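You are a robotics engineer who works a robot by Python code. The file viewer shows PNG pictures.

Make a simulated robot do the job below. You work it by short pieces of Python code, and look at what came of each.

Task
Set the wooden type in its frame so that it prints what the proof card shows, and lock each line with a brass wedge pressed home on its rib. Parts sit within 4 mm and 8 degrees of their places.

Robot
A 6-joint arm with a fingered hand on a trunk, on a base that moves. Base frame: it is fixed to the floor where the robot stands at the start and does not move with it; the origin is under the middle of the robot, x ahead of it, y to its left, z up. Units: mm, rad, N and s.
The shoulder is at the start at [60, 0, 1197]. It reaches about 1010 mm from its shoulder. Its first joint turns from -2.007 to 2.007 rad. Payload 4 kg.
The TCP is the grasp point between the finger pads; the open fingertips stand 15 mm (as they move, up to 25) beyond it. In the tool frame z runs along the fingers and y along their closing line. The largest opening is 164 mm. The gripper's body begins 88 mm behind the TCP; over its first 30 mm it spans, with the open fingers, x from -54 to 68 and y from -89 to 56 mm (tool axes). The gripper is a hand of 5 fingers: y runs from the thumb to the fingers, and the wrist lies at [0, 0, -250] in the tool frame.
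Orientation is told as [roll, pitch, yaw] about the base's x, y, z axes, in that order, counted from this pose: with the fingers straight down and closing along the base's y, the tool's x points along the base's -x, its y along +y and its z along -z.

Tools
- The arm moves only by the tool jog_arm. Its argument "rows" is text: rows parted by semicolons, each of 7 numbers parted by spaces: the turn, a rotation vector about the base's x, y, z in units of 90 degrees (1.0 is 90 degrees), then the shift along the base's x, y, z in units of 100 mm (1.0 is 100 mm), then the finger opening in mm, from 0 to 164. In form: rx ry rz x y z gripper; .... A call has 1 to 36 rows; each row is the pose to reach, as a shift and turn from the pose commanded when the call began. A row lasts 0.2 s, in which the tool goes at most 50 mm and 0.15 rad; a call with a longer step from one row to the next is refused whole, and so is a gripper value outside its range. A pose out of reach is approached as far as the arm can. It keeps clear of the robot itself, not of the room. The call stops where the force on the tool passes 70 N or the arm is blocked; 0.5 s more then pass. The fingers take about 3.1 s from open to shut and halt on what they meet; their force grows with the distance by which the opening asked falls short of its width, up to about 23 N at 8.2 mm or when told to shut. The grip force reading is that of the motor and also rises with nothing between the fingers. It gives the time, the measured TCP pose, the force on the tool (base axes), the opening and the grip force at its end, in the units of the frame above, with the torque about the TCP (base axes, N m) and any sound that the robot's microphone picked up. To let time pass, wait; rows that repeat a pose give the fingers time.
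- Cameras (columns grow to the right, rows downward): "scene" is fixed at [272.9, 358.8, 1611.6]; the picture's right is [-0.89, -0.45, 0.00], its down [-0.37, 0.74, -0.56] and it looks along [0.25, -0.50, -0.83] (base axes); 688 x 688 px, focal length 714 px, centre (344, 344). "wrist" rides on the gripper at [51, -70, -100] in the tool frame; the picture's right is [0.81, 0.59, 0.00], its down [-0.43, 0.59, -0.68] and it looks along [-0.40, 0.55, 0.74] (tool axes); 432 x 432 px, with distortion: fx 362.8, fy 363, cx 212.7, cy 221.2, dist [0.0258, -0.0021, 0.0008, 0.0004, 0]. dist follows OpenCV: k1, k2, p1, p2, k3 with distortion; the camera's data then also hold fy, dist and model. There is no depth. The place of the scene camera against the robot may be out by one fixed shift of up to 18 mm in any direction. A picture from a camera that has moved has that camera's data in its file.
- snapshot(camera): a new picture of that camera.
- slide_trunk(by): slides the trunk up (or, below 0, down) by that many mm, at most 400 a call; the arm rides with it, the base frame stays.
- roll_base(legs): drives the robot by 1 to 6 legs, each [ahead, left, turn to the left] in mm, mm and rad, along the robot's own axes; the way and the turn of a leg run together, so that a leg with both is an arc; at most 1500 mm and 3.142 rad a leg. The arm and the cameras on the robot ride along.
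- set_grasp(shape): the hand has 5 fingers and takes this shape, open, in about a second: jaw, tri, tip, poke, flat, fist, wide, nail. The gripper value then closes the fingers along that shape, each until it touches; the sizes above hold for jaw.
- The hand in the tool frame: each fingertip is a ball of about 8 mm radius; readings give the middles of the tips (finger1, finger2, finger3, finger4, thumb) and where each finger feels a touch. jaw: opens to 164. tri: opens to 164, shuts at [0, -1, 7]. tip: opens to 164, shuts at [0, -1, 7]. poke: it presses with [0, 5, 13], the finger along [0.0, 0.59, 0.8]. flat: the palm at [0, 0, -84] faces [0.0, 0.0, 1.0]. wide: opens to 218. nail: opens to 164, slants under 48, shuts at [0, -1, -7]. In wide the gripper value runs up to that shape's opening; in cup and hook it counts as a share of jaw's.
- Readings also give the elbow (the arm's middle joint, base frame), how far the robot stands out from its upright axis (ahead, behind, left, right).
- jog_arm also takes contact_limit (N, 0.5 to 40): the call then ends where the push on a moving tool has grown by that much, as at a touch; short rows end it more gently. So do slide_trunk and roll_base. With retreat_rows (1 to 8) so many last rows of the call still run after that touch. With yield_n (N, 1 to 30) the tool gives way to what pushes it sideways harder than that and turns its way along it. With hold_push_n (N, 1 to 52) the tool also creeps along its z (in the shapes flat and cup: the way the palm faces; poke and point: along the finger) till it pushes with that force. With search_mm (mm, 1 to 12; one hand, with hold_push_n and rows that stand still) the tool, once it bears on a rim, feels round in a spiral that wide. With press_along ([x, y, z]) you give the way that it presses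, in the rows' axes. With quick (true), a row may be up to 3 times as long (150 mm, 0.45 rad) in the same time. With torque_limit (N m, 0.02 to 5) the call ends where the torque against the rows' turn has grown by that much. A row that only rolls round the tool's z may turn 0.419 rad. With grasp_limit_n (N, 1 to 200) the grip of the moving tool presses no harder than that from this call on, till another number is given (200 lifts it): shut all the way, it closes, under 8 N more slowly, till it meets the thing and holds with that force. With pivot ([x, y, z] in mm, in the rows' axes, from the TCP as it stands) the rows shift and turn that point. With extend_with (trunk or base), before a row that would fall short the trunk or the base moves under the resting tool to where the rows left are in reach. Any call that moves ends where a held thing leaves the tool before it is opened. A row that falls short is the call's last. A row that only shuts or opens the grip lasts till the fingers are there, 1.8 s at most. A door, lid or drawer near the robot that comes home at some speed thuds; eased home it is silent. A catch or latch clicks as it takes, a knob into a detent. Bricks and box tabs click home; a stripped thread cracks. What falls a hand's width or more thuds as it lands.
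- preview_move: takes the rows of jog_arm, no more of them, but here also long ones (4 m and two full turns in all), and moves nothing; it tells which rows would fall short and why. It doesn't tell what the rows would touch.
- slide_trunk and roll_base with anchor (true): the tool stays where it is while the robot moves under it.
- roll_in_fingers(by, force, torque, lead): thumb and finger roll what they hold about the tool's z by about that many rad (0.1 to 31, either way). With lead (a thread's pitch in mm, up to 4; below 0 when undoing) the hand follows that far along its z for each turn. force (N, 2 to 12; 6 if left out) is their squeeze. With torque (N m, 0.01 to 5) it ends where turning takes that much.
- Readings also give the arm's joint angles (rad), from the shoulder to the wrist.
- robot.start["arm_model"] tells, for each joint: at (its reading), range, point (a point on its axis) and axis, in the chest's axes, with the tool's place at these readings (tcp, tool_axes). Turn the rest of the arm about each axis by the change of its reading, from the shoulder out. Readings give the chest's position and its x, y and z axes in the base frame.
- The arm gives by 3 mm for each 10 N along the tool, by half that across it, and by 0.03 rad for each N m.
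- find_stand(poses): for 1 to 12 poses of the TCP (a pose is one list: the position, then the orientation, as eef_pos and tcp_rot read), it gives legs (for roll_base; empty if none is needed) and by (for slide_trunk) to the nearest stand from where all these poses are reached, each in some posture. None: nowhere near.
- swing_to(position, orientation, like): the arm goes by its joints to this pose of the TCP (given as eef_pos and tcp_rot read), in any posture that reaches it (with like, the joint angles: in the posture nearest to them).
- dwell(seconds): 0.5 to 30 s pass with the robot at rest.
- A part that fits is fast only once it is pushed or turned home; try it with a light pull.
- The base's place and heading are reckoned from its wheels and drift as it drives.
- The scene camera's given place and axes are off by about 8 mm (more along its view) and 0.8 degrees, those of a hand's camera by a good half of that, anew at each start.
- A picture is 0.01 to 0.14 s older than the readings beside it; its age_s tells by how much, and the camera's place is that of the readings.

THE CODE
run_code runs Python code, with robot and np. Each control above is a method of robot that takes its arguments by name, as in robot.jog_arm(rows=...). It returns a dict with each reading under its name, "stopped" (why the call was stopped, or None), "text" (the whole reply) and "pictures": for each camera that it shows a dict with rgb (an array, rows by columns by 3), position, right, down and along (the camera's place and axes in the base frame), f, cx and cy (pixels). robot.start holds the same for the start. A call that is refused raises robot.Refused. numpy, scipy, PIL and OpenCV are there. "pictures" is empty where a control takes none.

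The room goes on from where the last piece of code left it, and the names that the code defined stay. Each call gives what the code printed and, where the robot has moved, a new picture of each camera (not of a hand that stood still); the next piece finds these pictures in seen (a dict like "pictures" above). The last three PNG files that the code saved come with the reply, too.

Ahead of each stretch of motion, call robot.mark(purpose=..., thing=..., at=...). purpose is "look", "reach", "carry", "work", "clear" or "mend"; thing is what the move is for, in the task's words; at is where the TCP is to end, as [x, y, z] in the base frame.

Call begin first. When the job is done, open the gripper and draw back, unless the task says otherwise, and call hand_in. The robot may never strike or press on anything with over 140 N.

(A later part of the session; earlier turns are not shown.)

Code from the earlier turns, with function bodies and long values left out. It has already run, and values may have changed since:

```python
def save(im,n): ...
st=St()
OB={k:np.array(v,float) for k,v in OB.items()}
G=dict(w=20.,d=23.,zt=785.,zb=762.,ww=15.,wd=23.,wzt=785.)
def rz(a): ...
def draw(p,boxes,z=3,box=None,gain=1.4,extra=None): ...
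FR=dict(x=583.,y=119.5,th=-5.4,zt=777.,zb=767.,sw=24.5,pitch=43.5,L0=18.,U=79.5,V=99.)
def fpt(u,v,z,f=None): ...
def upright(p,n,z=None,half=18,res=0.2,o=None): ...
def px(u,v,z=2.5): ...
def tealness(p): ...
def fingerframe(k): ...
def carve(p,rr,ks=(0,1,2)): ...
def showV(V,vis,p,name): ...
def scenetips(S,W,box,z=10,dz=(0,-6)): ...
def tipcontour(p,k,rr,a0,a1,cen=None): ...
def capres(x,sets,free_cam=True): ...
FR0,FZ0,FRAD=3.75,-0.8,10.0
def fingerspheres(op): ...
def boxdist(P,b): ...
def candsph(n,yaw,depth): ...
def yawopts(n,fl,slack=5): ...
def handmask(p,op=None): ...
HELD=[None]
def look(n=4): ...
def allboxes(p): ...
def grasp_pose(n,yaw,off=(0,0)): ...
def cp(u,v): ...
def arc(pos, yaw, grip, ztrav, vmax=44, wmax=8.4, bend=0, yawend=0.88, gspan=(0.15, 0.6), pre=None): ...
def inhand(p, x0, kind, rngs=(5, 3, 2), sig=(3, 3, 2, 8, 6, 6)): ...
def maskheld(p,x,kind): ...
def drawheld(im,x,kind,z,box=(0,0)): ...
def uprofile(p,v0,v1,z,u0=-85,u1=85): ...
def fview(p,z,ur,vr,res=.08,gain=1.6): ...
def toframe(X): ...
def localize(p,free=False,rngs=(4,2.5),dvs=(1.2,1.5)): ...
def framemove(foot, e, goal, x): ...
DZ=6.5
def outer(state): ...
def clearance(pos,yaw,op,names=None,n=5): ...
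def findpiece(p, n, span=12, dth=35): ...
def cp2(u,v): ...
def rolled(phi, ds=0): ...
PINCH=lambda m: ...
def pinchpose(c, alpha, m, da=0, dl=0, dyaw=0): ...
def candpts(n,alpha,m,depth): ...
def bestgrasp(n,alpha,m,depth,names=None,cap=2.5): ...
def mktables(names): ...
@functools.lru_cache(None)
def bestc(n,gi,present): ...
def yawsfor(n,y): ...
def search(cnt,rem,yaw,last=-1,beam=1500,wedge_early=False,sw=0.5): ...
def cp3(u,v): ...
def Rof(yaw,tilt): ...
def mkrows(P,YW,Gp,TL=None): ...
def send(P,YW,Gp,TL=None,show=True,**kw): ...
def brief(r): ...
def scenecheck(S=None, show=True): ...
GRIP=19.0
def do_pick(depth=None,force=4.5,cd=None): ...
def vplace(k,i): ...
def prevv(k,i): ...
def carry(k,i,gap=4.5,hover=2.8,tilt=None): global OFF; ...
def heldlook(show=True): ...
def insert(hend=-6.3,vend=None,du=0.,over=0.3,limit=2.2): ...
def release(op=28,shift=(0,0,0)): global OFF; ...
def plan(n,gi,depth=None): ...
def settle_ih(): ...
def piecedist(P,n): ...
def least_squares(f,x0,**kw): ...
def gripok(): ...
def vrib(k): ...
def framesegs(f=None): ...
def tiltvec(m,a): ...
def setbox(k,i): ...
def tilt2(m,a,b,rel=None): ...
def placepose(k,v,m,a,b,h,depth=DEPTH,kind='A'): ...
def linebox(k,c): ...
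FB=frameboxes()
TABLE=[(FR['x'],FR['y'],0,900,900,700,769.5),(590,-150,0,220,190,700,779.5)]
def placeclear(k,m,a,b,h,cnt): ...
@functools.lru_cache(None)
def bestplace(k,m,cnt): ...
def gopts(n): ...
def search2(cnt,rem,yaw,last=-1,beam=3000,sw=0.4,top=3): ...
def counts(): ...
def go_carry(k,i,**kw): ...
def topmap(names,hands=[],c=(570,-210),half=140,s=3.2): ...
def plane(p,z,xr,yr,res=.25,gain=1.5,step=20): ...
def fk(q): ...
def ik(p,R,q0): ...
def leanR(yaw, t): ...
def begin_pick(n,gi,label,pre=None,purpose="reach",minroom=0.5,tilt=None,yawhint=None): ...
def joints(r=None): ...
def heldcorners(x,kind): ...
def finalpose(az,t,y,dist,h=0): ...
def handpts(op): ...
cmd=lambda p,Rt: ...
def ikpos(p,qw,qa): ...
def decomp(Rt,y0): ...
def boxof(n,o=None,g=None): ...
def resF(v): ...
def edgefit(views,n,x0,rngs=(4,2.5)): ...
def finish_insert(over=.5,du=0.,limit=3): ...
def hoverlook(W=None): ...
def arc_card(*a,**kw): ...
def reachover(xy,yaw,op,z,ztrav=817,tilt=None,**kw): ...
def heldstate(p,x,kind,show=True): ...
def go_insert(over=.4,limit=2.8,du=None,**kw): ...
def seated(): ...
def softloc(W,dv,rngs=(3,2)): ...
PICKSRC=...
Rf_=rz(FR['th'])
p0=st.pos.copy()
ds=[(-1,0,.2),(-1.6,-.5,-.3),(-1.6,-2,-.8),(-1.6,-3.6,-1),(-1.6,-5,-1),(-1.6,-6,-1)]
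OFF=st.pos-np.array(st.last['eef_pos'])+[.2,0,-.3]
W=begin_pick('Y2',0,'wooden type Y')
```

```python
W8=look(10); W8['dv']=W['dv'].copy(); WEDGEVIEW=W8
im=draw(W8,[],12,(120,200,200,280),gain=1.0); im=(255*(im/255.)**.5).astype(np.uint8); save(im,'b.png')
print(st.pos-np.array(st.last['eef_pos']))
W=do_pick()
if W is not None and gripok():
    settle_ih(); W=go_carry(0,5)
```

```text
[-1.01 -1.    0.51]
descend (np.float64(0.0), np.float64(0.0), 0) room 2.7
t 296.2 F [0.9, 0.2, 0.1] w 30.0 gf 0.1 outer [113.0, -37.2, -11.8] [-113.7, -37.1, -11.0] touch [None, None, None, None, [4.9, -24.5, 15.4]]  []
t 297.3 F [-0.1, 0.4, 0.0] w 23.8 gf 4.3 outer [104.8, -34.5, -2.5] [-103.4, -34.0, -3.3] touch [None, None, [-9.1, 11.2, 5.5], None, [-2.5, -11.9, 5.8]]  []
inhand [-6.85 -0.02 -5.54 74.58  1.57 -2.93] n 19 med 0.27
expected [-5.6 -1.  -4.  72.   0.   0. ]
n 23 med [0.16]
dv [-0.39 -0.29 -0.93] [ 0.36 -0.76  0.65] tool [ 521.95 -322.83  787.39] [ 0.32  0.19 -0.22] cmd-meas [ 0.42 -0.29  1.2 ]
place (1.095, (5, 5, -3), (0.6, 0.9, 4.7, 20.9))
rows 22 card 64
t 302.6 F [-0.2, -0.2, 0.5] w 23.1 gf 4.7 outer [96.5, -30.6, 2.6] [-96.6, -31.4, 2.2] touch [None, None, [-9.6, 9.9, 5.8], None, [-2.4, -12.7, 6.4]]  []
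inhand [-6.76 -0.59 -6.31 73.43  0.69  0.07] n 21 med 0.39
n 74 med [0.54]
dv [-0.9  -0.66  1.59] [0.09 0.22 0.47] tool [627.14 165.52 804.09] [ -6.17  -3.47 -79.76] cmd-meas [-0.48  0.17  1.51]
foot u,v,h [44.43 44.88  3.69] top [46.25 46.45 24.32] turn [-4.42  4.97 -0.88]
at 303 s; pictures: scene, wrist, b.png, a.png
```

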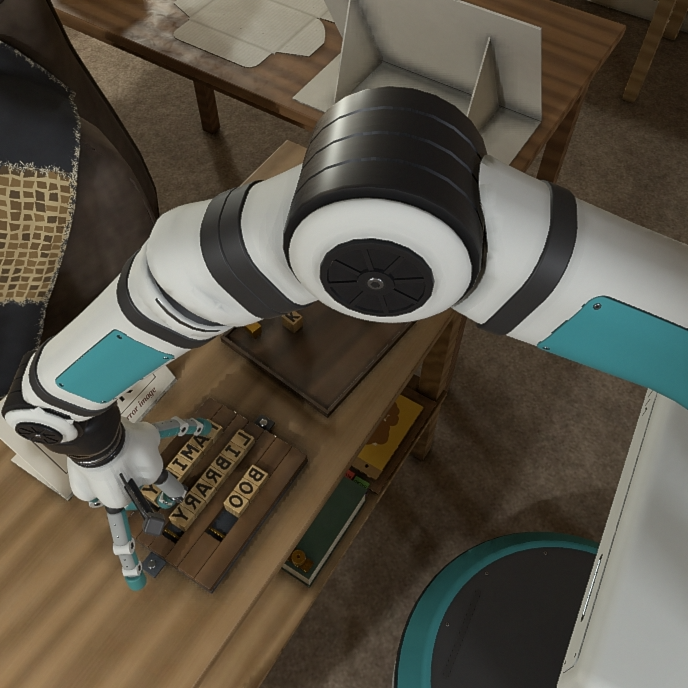

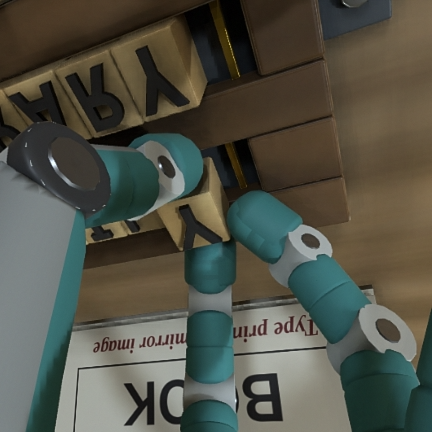

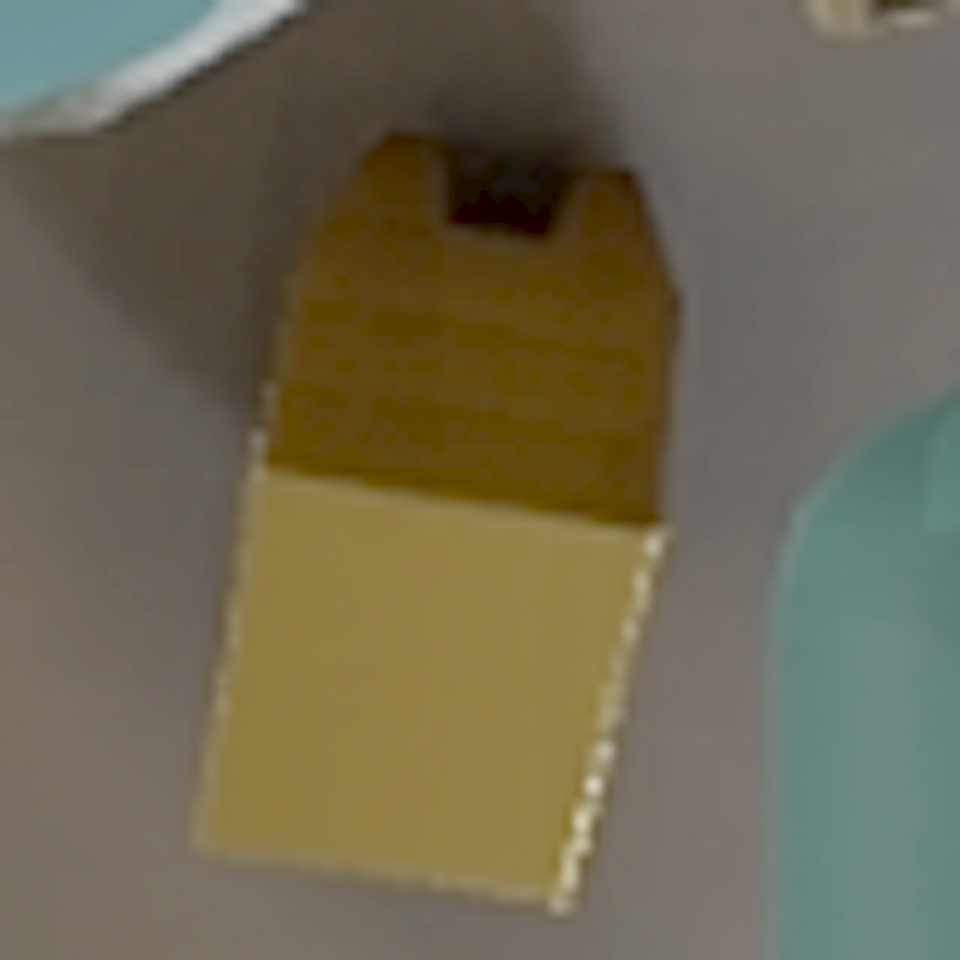

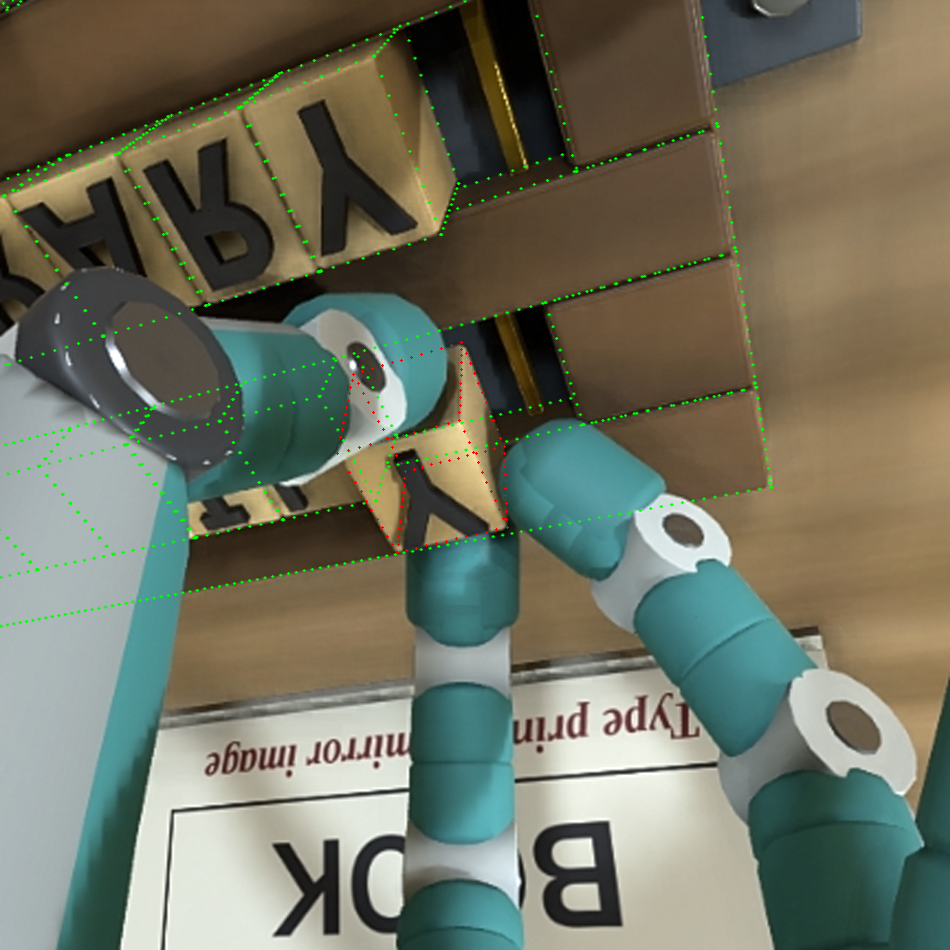

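```python
def clear_held(k,v,a,b,h,op=25,u=None,x=None,kind=None):
    x=st.IH.copy() if x is None else x.copy(); x[4:]=0; kind=kind or HELD[0][0]; yp=FR['th']-x[3]%180+st.job['pt']
    tl=Rof(yp,np.zeros(3)).T@(rz(FR['th'])@np.array([-a,b,0.])); R=Rof(yp,tl); c,Rb,_=heldcorners(x,kind)
    T=fpt((1-k)*44,v,FR['zt']+h)-R@c[4:].mean(0); cnt=counts()
    P=fingerspheres(op)@R.T+T; O1=np.array([[97,-31.5,2-DZ-.8],[-97,-31.5,2-DZ-.8]])@R.T+T
    bx=[q for kk in range(3) for q in linebox(kk,cnt[kk])]; nb=[q for kk in range(3) if kk!=k for q in linebox(kk,cnt[kk])]
    f=lambda P,B: round(float(min(boxdist(P,q).min() for q in B)-FRAD),1)
    return [f(p,nb) for p in P],[f(p,FB) for p in P],f(O1,bx),f(O1,FB+TABLE),round(float(toframe(c[4:]@R.T+T)[:,2].max()),1)
for a,b in ((5,5),(5,3),(4,3),(5,1),(3.5,4)):
    for h in (-2,-3,-4): print(a,b,h,clear_held(0,40.5,a,b,h))
```

```text
5 5 -2 ([37.2, 44.9, -0.2], [-0.3, 1.4, 5.3], 2.1, 18.4, -0.1)
5 5 -3 ([37.2, 44.9, -0.8], [-1.3, 0.4, 4.3], 1.1, 17.5, -1.1)
5 5 -4 ([37.2, 44.9, -1.3], [-2.3, -0.6, 3.3], 0.1, 16.6, -2.1)
5 3 -2 ([36.7, 44.4, -1.2], [0.2, 2.2, 4.5], 2.1, 18.0, -0.5)
5 3 -3 ([36.7, 44.4, -1.8], [-0.8, 1.2, 3.5], 1.1, 17.1, -1.5)
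5 3 -4 ([36.7, 44.4, -2.4], [-1.8, 0.2, 2.5], 0.1, 16.1, -2.5)
4 3 -2 ([36.7, 44.4, -1.2], [0.7, 2.2, 4.5], 0.4, 16.5, -0.7)
4 3 -3 ([36.7, 44.4, -1.8], [-0.3, 1.2, 3.5], -0.6, 15.5, -1.7)
4 3 -4 ([36.7, 44.4, -2.4], [-1.3, 0.2, 2.5], -1.6, 14.6, -2.7)
5 1 -2 ([36.3, 43.9, -2.2], [0.7, 3.0, 3.7], 2.0, 17.6, -0.9)
5 1 -3 ([36.3, 43.9, -2.9], [-0.3, 2.0, 2.7], 1.0, 16.7, -1.9)
5 1 -4 ([36.3, 43.9, -3.5], [-1.3, 1.0, 1.7], -0.0, 15.7, -2.9)
3.5 4 -2 ([36.9, 44.6, -0.7], [0.7, 1.8, 4.9], -0.3, 15.9, -0.6)
3.5 4 -3 ([36.9, 44.6, -1.3], [-0.3, 0.8, 3.9], -1.3, 15.0, -1.6)
3.5 4 -4 ([36.9, 44.6, -1.8], [-1.3, -0.2, 2.9], -2.3, 14.1, -2.6)
at 303 s; pictures: none, as the robot has not moved
```

```python
st.job['abh']=(5,5,-3.1)
W=insert(hend=-3.1,over=.9,du=1.0,limit=3.5)
save(draw(W,[],7,(130,130,270,270),gain=1.6),'b.png')
```

```text
t 304.7 F [-0.2, 0.3, 0.3] w 23.1 gf 4.9 outer [96.5, -30.6, 2.6] [-96.6, -31.4, 2.2] touch [None, None, [-8.8, 10.0, 5.7], None, [-1.8, -11.8, 5.1]]  []
rows 8
inhand [-6.8  -0.67 -6.5  73.38  2.4  -0.13] n 21 med 0.18
n 74 med [0.41]
dv [-0.46  0.1   0.34] [-0.06 -0.3   0.73] tool [626.03 159.92 799.07] [ -6.34  -3.57 -79.36] cmd-meas [ 0.55  0.48 -0.25]
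foot u,v,h [43.94 39.74 -1.16] top [45.73 40.75 19.51] turn [-2.85  4.91 -0.53]
at 305 s; pictures: scene, wrist, a.png, b.png
```

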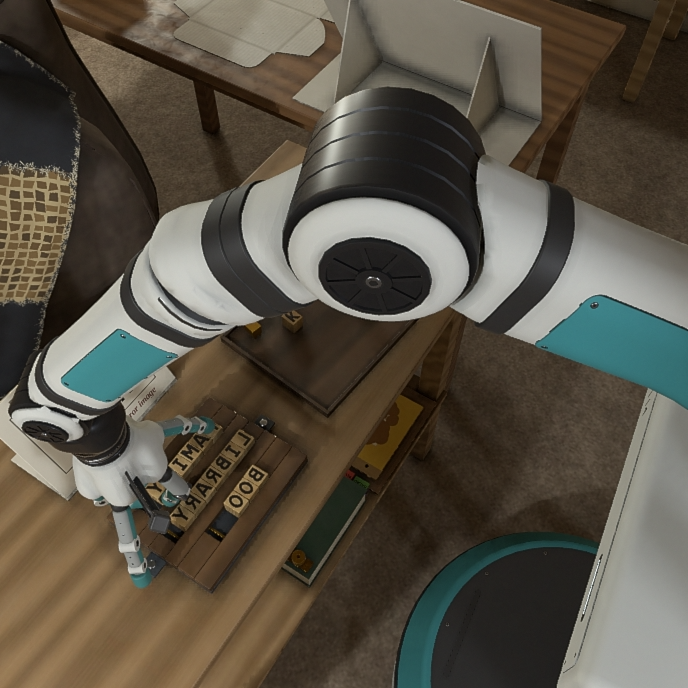

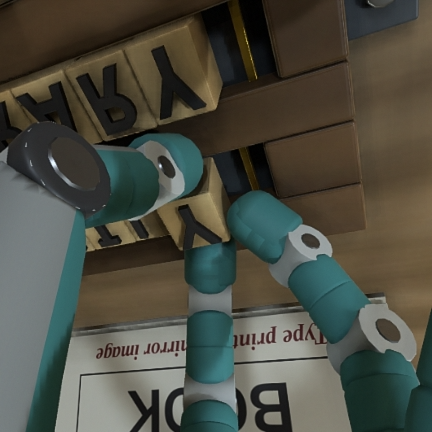

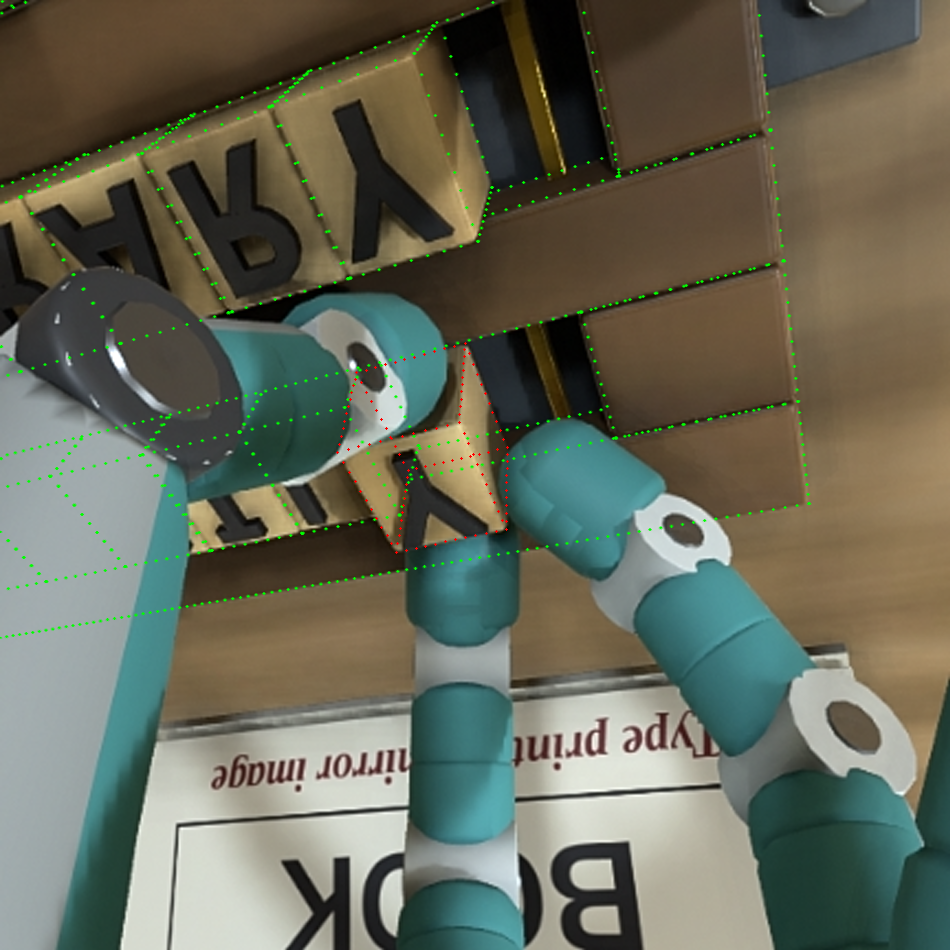

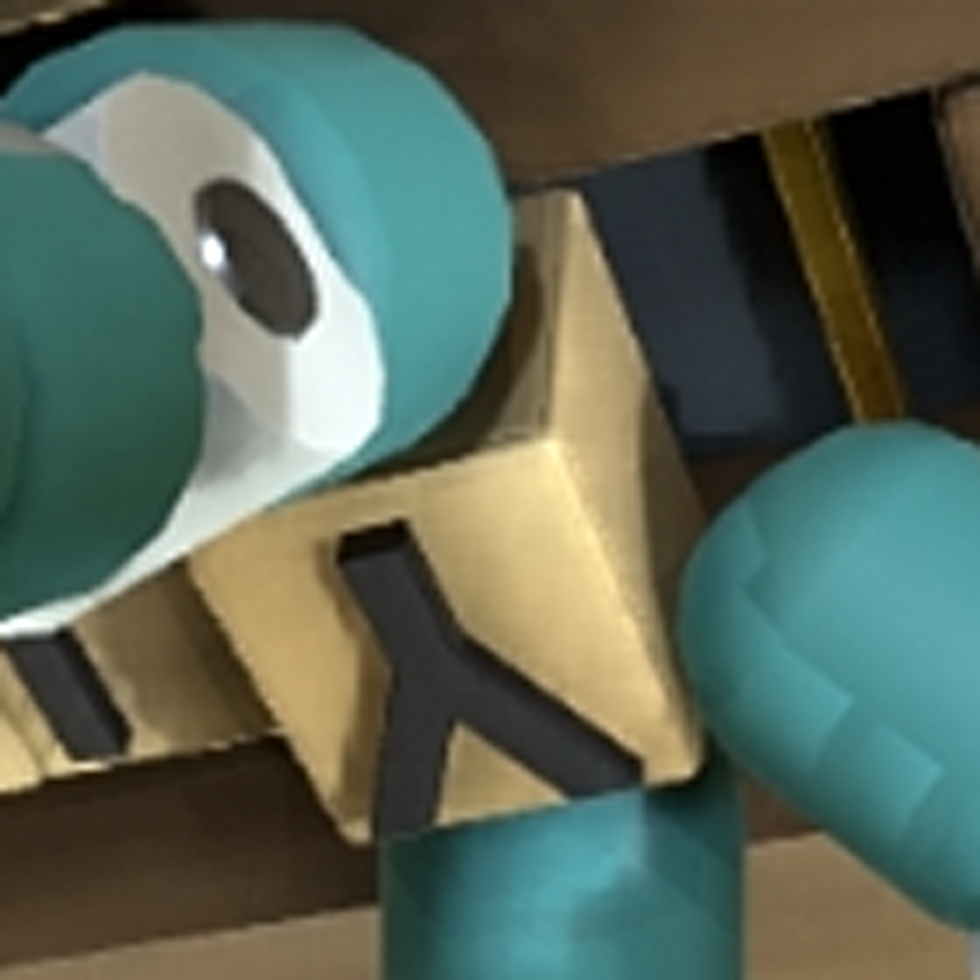

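```python
p0=st.pos.copy(); ds=[(.8,.3,-.2),(1,.3,-1.3),(1,.3,-2.5)]
r=send([p0+Rf_@np.array(d) for d in ds],[st.yaw]*3,[GRIP]*3,contact_limit=3.5); W=heldlook()
save(draw(W,[],7,(130,130,270,270),gain=1.6),'b.png')
```

```text
t 305.5 F [0.6, 0.0, -0.8] w 23.1 gf 4.1 outer [96.5, -30.6, 2.6] [-96.6, -31.4, 2.2] touch [None, None, [-8.5, 10.2, 5.7], None, [-2.3, -11.7, 5.2]]  []
inhand [-6.7  -0.76 -6.61 73.39  1.86 -0.09] n 21 med 0.2
n 66 med [0.3]
dv [-0.01 -0.98  0.54] [0.04 0.33 0.1 ] tool [628.06 159.66 795.42] [ -6.28  -3.46 -79.35] cmd-meas [-0.46  0.94  0.89]
foot u,v,h [45.89 39.59 -4.7 ] top [47.67 40.77 15.97] turn [-3.28  4.92 -0.5 ]
at 306 s; pictures: scene, wrist, a.png, b.png
```

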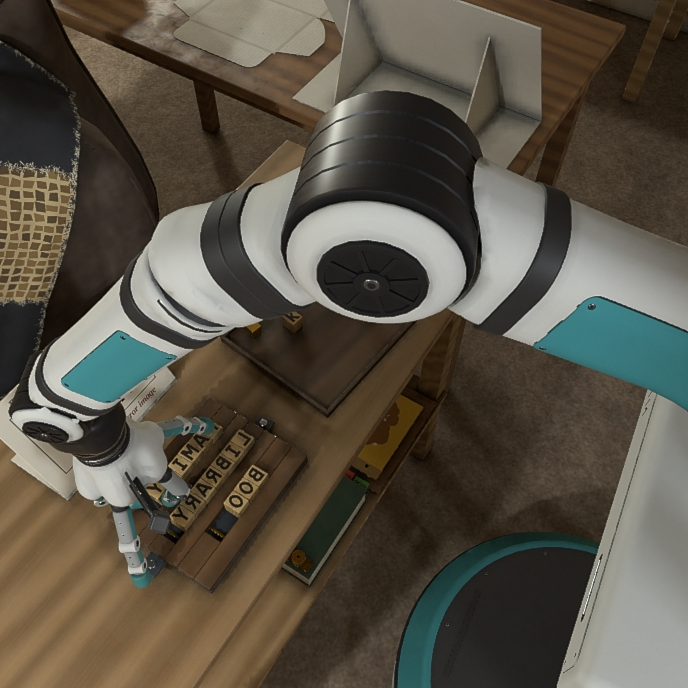

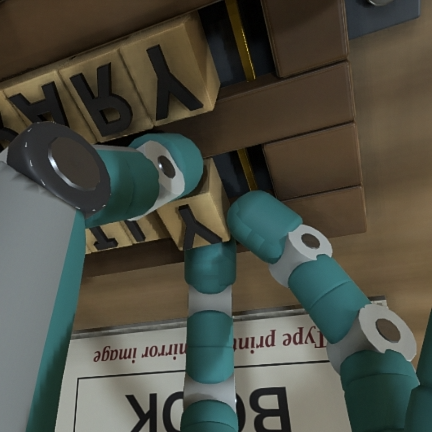

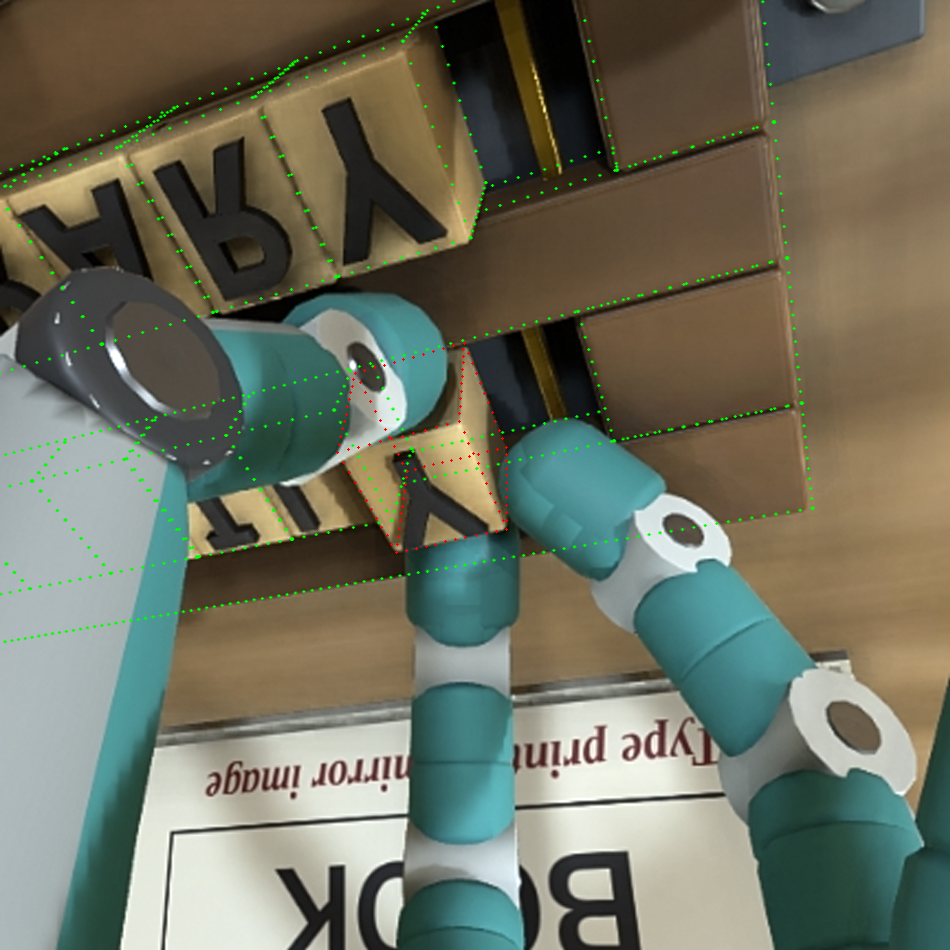

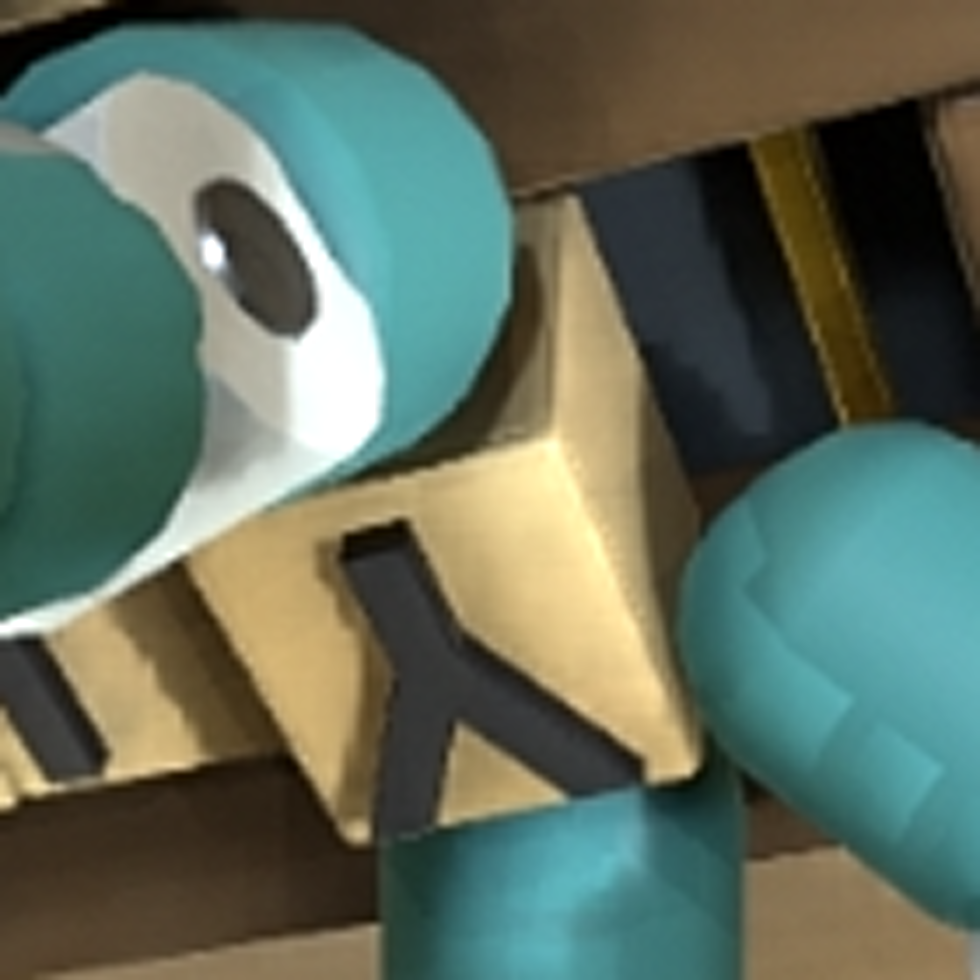

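```python
st.foot[1]=40.5
W=release(31,(1.0,0,0))
```

```text
t 306.9 F [0.6, 0.2, 0.4] w 29.8 gf 0.0 outer [96.5, -30.6, 2.6] [-96.6, -31.4, 2.2] touch None  []
n 84 med [0.59]
dv [ 0.07 -1.06  0.58] [ 0.08  0.44 -0.37] tool [628.29 159.57 795.7 ] [ -6.23  -3.46 -79.38] cmd-meas [0.3  0.92 0.61]
Y2 set at u,v [44.51 41.25] wanted 44 40.5 turn -0.2
at 307 s; pictures: scene, wrist, c.png
```

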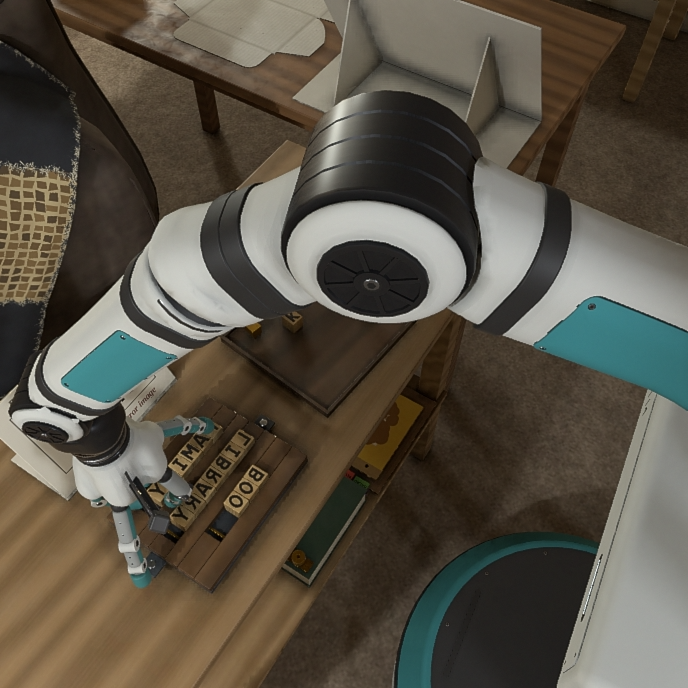

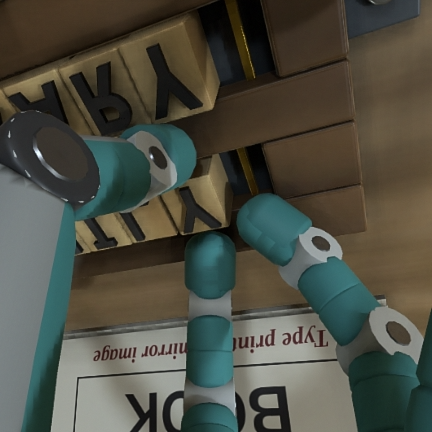

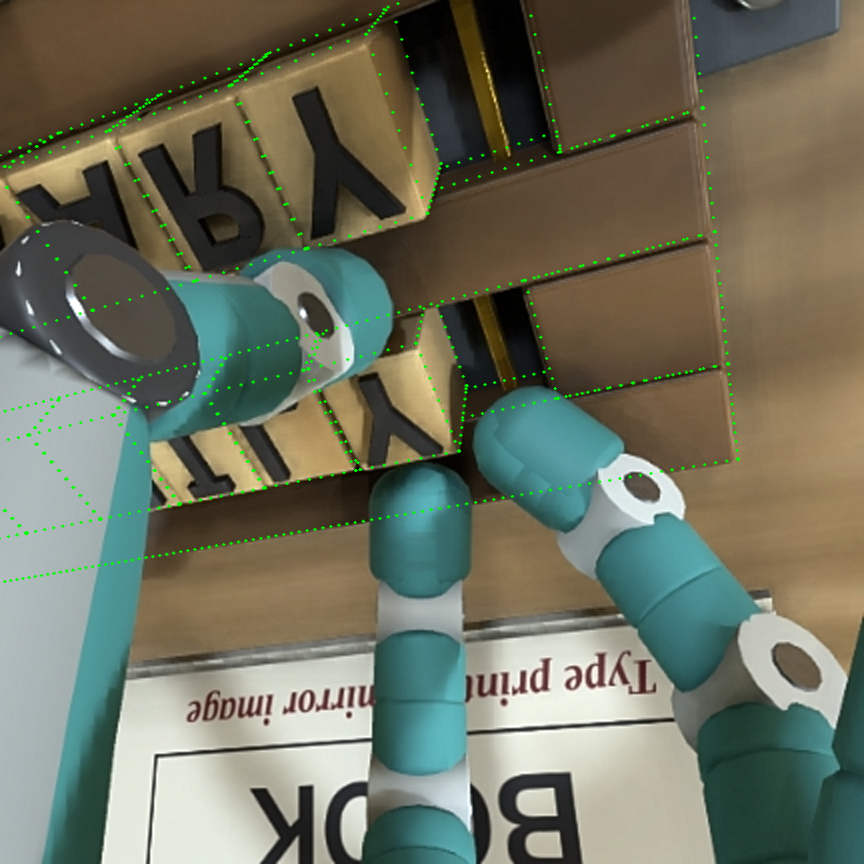

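```python
W_FAM=W
W=begin_pick('K',1,'wooden type K'); save(upright(W,'K'),'b.png'); print(st.pos-np.array(st.last['eef_pos']))
```

```text
K plan (array([ 0.,  0.,  8., 31.]), np.float64(2.6), np.float64(7.7), np.float64(2.0)) yaw -114
rows 14 card 59
t 310.8 F [-0.2, -0.4, -0.3] w 31.0 gf 0.0 outer [110.5, -35.5, -8.7] [-107.8, -35.4, -6.2] touch None  []
n 21 med [0.25]
dv [0.83 0.03 0.46] [ 0.25 -0.22  0.49] tool [ 608.59 -156.41  809.84] [   0.05   -0.01 -113.77] cmd-meas [-0.03 -0.54  1.41]
K shift [-0.39 -0.08 -1.03]
[ 1.16 -1.45  2.45]
at 311 s; pictures: scene, wrist, a.png, b.png
```

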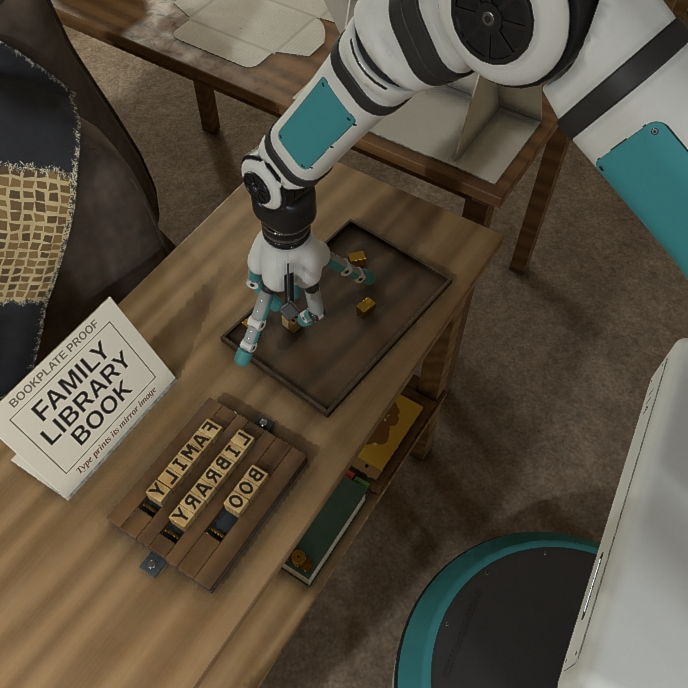

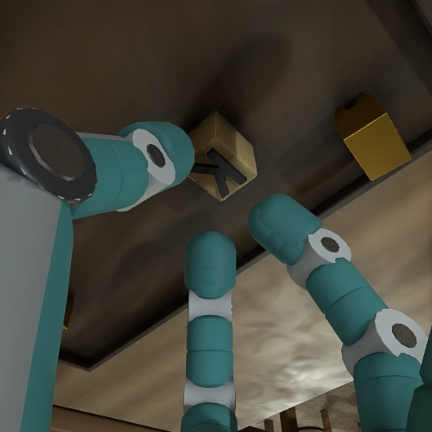

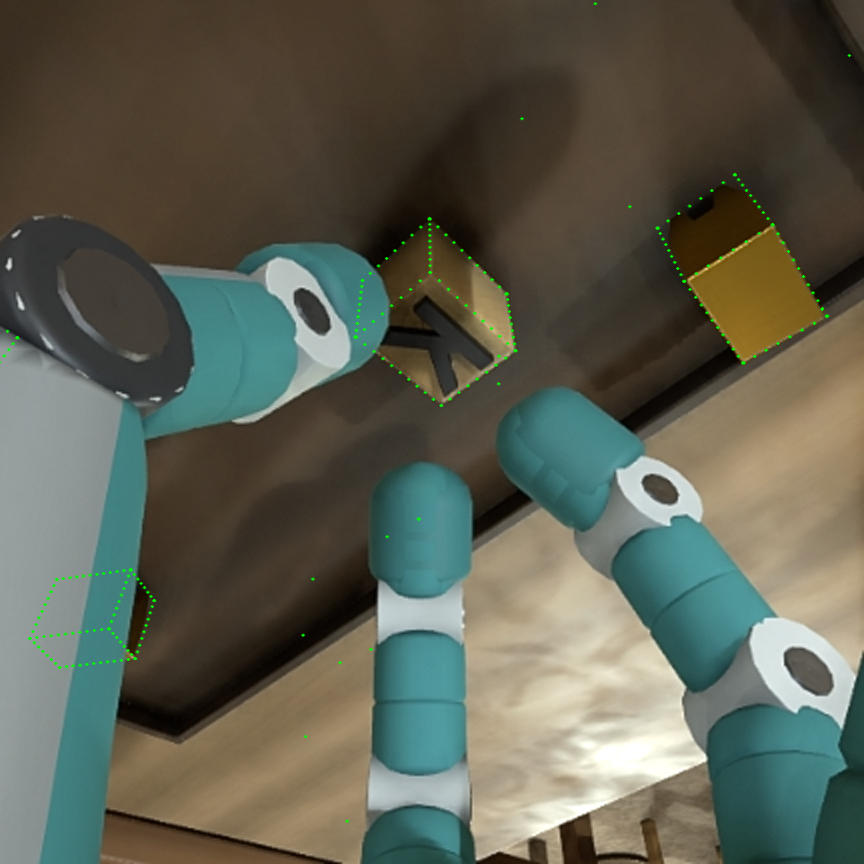

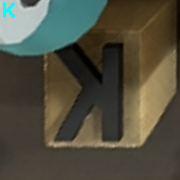

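```python
PICKSRC=PICKSRC.replace("cd=None)","cd=None,keep=0)").replace("pinchpose(OB[n],al,m,0,dl2,0)","pinchpose(OB[n],al,m,0,dl2,keep)"); exec(PICKSRC); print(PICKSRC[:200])
n='K'; al,m,pt=gopts(n)[1]
for dy in (0,4,7,9):
    xy,yaw=pinchpose(OB[n],al,m,0,.5,dy); print(dy,clearance(np.r_[xy,G['zt']-4],yaw,31,names=['K','W1','W2','W3'],n=1))
xy,yaw=pinchpose(OB[n],al,m,0,.5,7); c=clearance(np.r_[xy,G['zt']-4],yaw,31,names=['K','W1','W2','W3'],n=1)
if c[2][0][0]>-1.5:
    W=do_pick(depth=3.5,cd=(0,.5,7),keep=7)
    if W is not None and gripok():
        settle_ih(); W=go_carry(2,3)
```

```text
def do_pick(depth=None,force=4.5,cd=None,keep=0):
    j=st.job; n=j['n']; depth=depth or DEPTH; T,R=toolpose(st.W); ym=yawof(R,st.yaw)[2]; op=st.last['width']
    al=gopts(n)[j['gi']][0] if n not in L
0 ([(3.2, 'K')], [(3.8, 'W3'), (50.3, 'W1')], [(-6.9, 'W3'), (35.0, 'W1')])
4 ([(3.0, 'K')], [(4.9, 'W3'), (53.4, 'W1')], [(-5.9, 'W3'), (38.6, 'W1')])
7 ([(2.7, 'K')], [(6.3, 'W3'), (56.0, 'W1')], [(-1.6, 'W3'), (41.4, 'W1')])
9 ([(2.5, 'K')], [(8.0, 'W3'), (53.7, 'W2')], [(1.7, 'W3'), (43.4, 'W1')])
at 311 s; pictures: none, as the robot has not moved
```

```python
W=do_pick(depth=3.5,cd=(0,.5,9),keep=8.5)
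if W is not None and gripok():
    settle_ih(); W=go_carry(2,3)
```

```text
t 312.2 F [0.2, -0.6, -0.1] w 31.0 gf 0.1 outer [110.5, -35.5, -8.7] [-107.8, -35.4, -6.2] touch None  []
t 313.3 F [-0.8, 0.2, 0.5] w 23.2 gf 4.7 outer [102.2, -33.3, -0.8] [-105.2, -34.1, -3.6] touch [None, [9.8, 10.2, 7.1], None, None, [1.7, -11.9, 6.0]]  []
inhand [  5.18  -0.71  -3.89 -79.42  -0.34  -0.91] n 23 med 0.19
expected [  6.08  -1.15  -4.3  -72.     0.     0.  ]
n 5 med [0.31]
dv [-0.32  1.27 -0.2 ] [-0.14 -0.15  0.03] tool [ 609.33 -159.23  789.87] [   0.15    0.02 -113.84] cmd-meas [-1.16  0.21  1.14]
place (0.789, (0, -5, -4), (0.0, 1.6, 16.4, 9.6))
rows 33 card 47
t 320.4 F [0.2, -0.2, 0.2] w 22.0 gf 4.4 outer [103.2, -33.0, -1.7] [-95.1, -31.0, 2.0] touch [None, [9.9, 9.0, 7.3], None, None, [1.6, -12.5, 6.7]]  []
inhand [  5.61  -2.27  -4.11 -78.86  -0.36  -0.01] n 22 med 0.39
n 67 med [0.56]
dv [ 0.78 -0.26  0.77] [-0.49 -1.83  1.15] tool [535.18 153.5  808.07] [-4.94 -0.77 73.89] cmd-meas [-0.47  0.27 -0.34]
foot u,v,h [-43.17  25.09   5.09] top [-44.99  25.26  25.78] turn [-0.55 -5.    0.87]
at 320 s; pictures: scene, wrist, a.png
```

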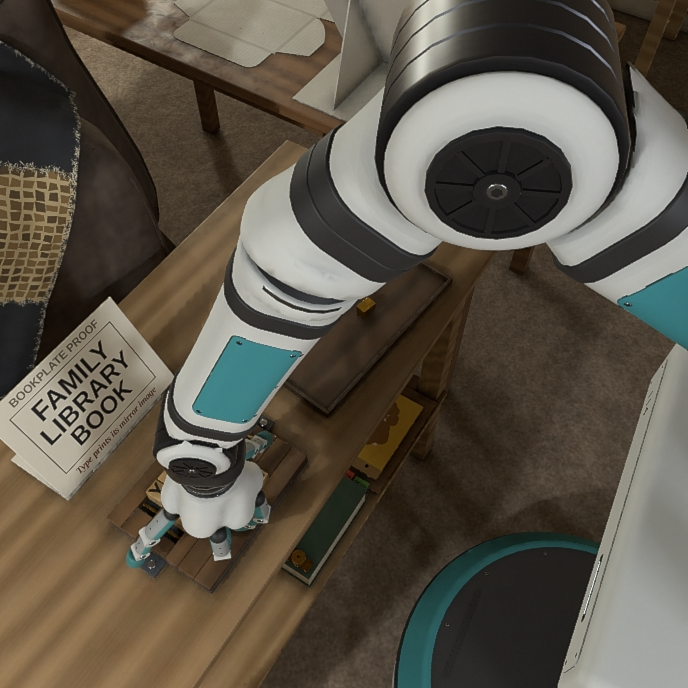

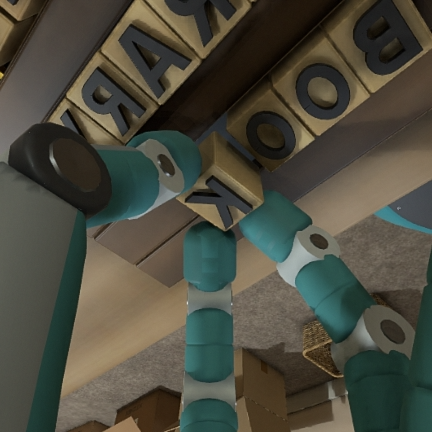

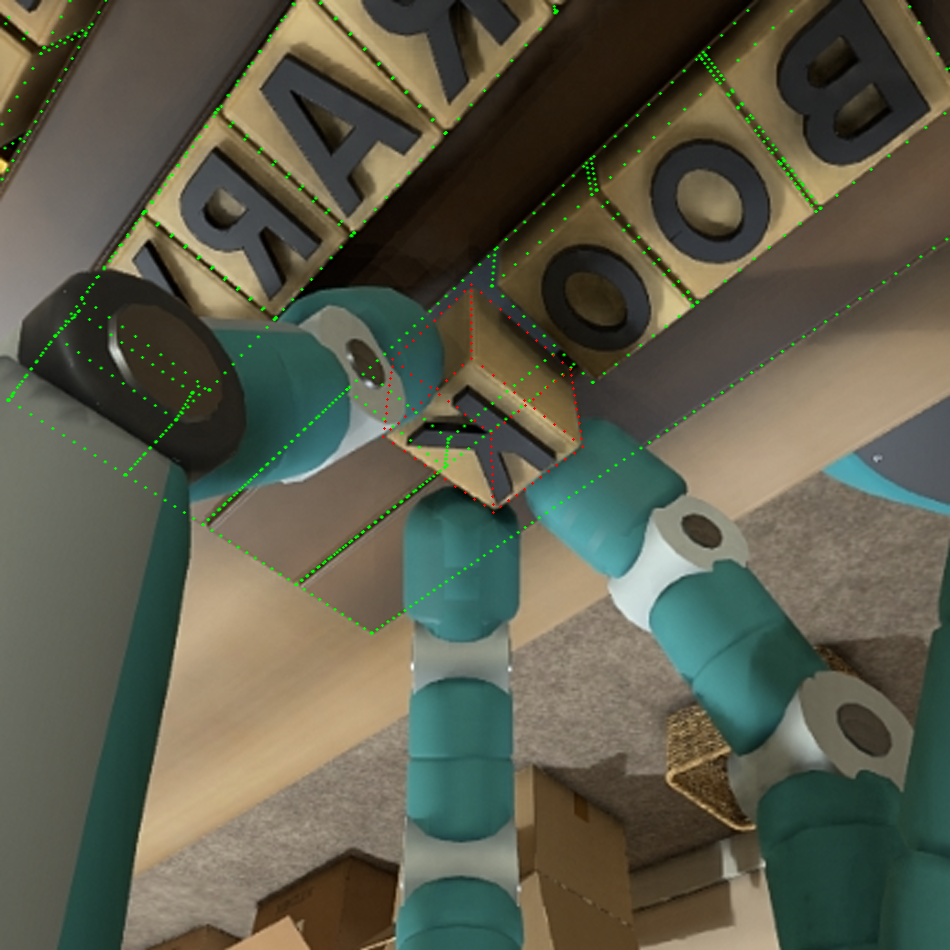

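```python
for a,b in ((0,-5),(2,-5),(3,-4)):
    for h in (-3.5,-4.5): print(a,b,h,clear_held(2,20,a,b,h))
print(st.pos-np.array(st.last['eef_pos']))
```

```text
0 -5 -3.5 ([46.7, 41.2, 1.8], [1.9, 2.4, 5.9], 14.5, 9.3, -2.5)
0 -5 -4.5 ([46.7, 41.2, 1.3], [0.9, 1.4, 4.9], 14.1, 8.3, -3.5)
2 -5 -3.5 ([46.7, 41.2, 1.8], [2.0, 1.5, 5.8], 15.9, 12.7, -2.1)
2 -5 -4.5 ([46.7, 41.2, 1.3], [1.0, 0.5, 4.8], 15.5, 11.7, -3.1)
3 -4 -3.5 ([46.4, 40.9, 1.3], [2.5, 1.4, 5.4], 16.3, 13.6, -2.2)
3 -4 -4.5 ([46.4, 40.9, 0.7], [1.5, 0.4, 4.4], 15.8, 12.9, -3.2)
[-0.29 -0.32  0.53]
at 320 s; pictures: none, as the robot has not moved
```

```python
st.job['abh']=(0,-5,-4.8)
W=insert(hend=-4.8,over=.6,du=-1.1,limit=3.3)
st.job['abh']=(0,-5,-4.5)
if abs(st.foot[0]+44+1.1)<1.3 and st.foot[2]<-3 and st.foot[1]<22.3 and abs(st.last['force'][0])<1.6: W=release(31,(-1.3,.3,.3))
```

```text
t 323.2 F [0.8, 0.4, -0.9] w 22.0 gf 4.9 outer [103.2, -33.0, -1.7] [-95.1, -31.0, 2.0] touch [None, [9.7, 9.0, 6.7], None, None, [1.0, -14.2, 6.5]]  []
rows 9
inhand [  5.77  -2.43  -4.23 -78.94  -0.46  -0.03] n 19 med 0.27
n 54 med [0.5]
dv [0.38 0.8  0.82] [-0.67 -1.09  0.32] tool [534.22 149.75 798.07] [-4.88 -0.65 72.87] cmd-meas [-1.86 -0.92 -0.23]
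foot u,v,h [-43.75  20.95  -4.77] top [-45.54  21.24  15.92] turn [-0.76 -4.94 -0.21]
at 323 s; pictures: scene, wrist, a.png
```

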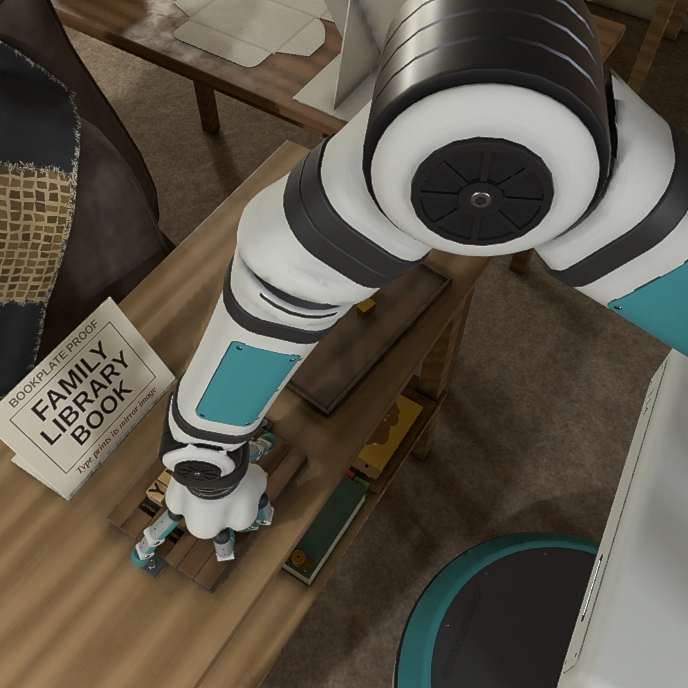

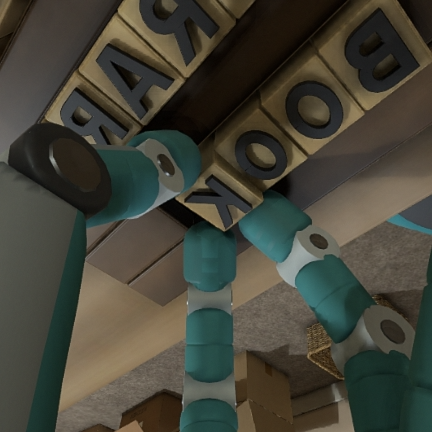

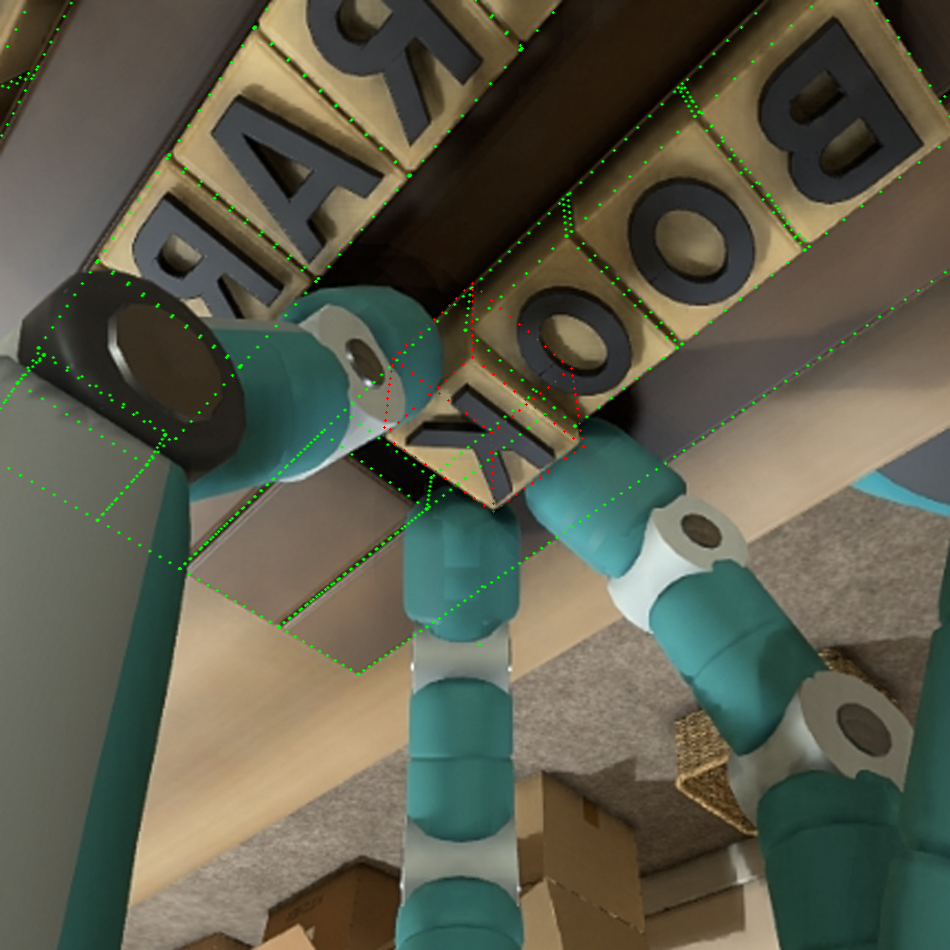

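```python
p0=st.pos.copy(); r=send([p0+Rf_@np.array(d) for d in ((0,-.8,0),(0,-1.5,0))],[st.yaw]*2,[GRIP]*2,contact_limit=3.3); W=heldlook()
W=release(31,(-1.3,.4,.3))
```

```text
t 323.9 F [1.6, 2.3, 0.4] w 22.0 gf 4.2 outer [103.2, -33.0, -1.7] [-95.1, -31.0, 2.0] touch [None, [10.8, 9.4, 6.6], None, None, [0.9, -14.4, 7.4]]  []
inhand [  5.36  -2.44  -4.26 -79.07   0.15  -0.15] n 18 med 0.28
n 49 med [0.5]
dv [0.72 0.67 0.24] [-0.94 -0.66  0.08] tool [534.02 148.7  798.1 ] [-4.82 -0.7  72.92] cmd-meas [-1.82 -1.36 -0.26]
foot u,v,h [-43.72  20.53  -4.7 ] top [-45.53  20.57  15.99] turn [-0.08 -5.02 -0.3 ]
t 325.5 F [-0.1, 0.3, 0.3] w 29.7 gf 0.0 outer [103.2, -33.0, -1.7] [-95.1, -31.0, 2.0] touch None  []
n 44 med [0.5]
dv [0.63 0.43 0.19] [-0.13  0.24 -1.11] tool [532.18 149.95 798.05] [-4.72 -0.69 72.73] cmd-meas [-1.23 -2.07  0.08]
K set at u,v [-43.97  20.43] wanted -44 20.5 turn 2.6
at 326 s; pictures: scene, wrist, a.png, c.png
```

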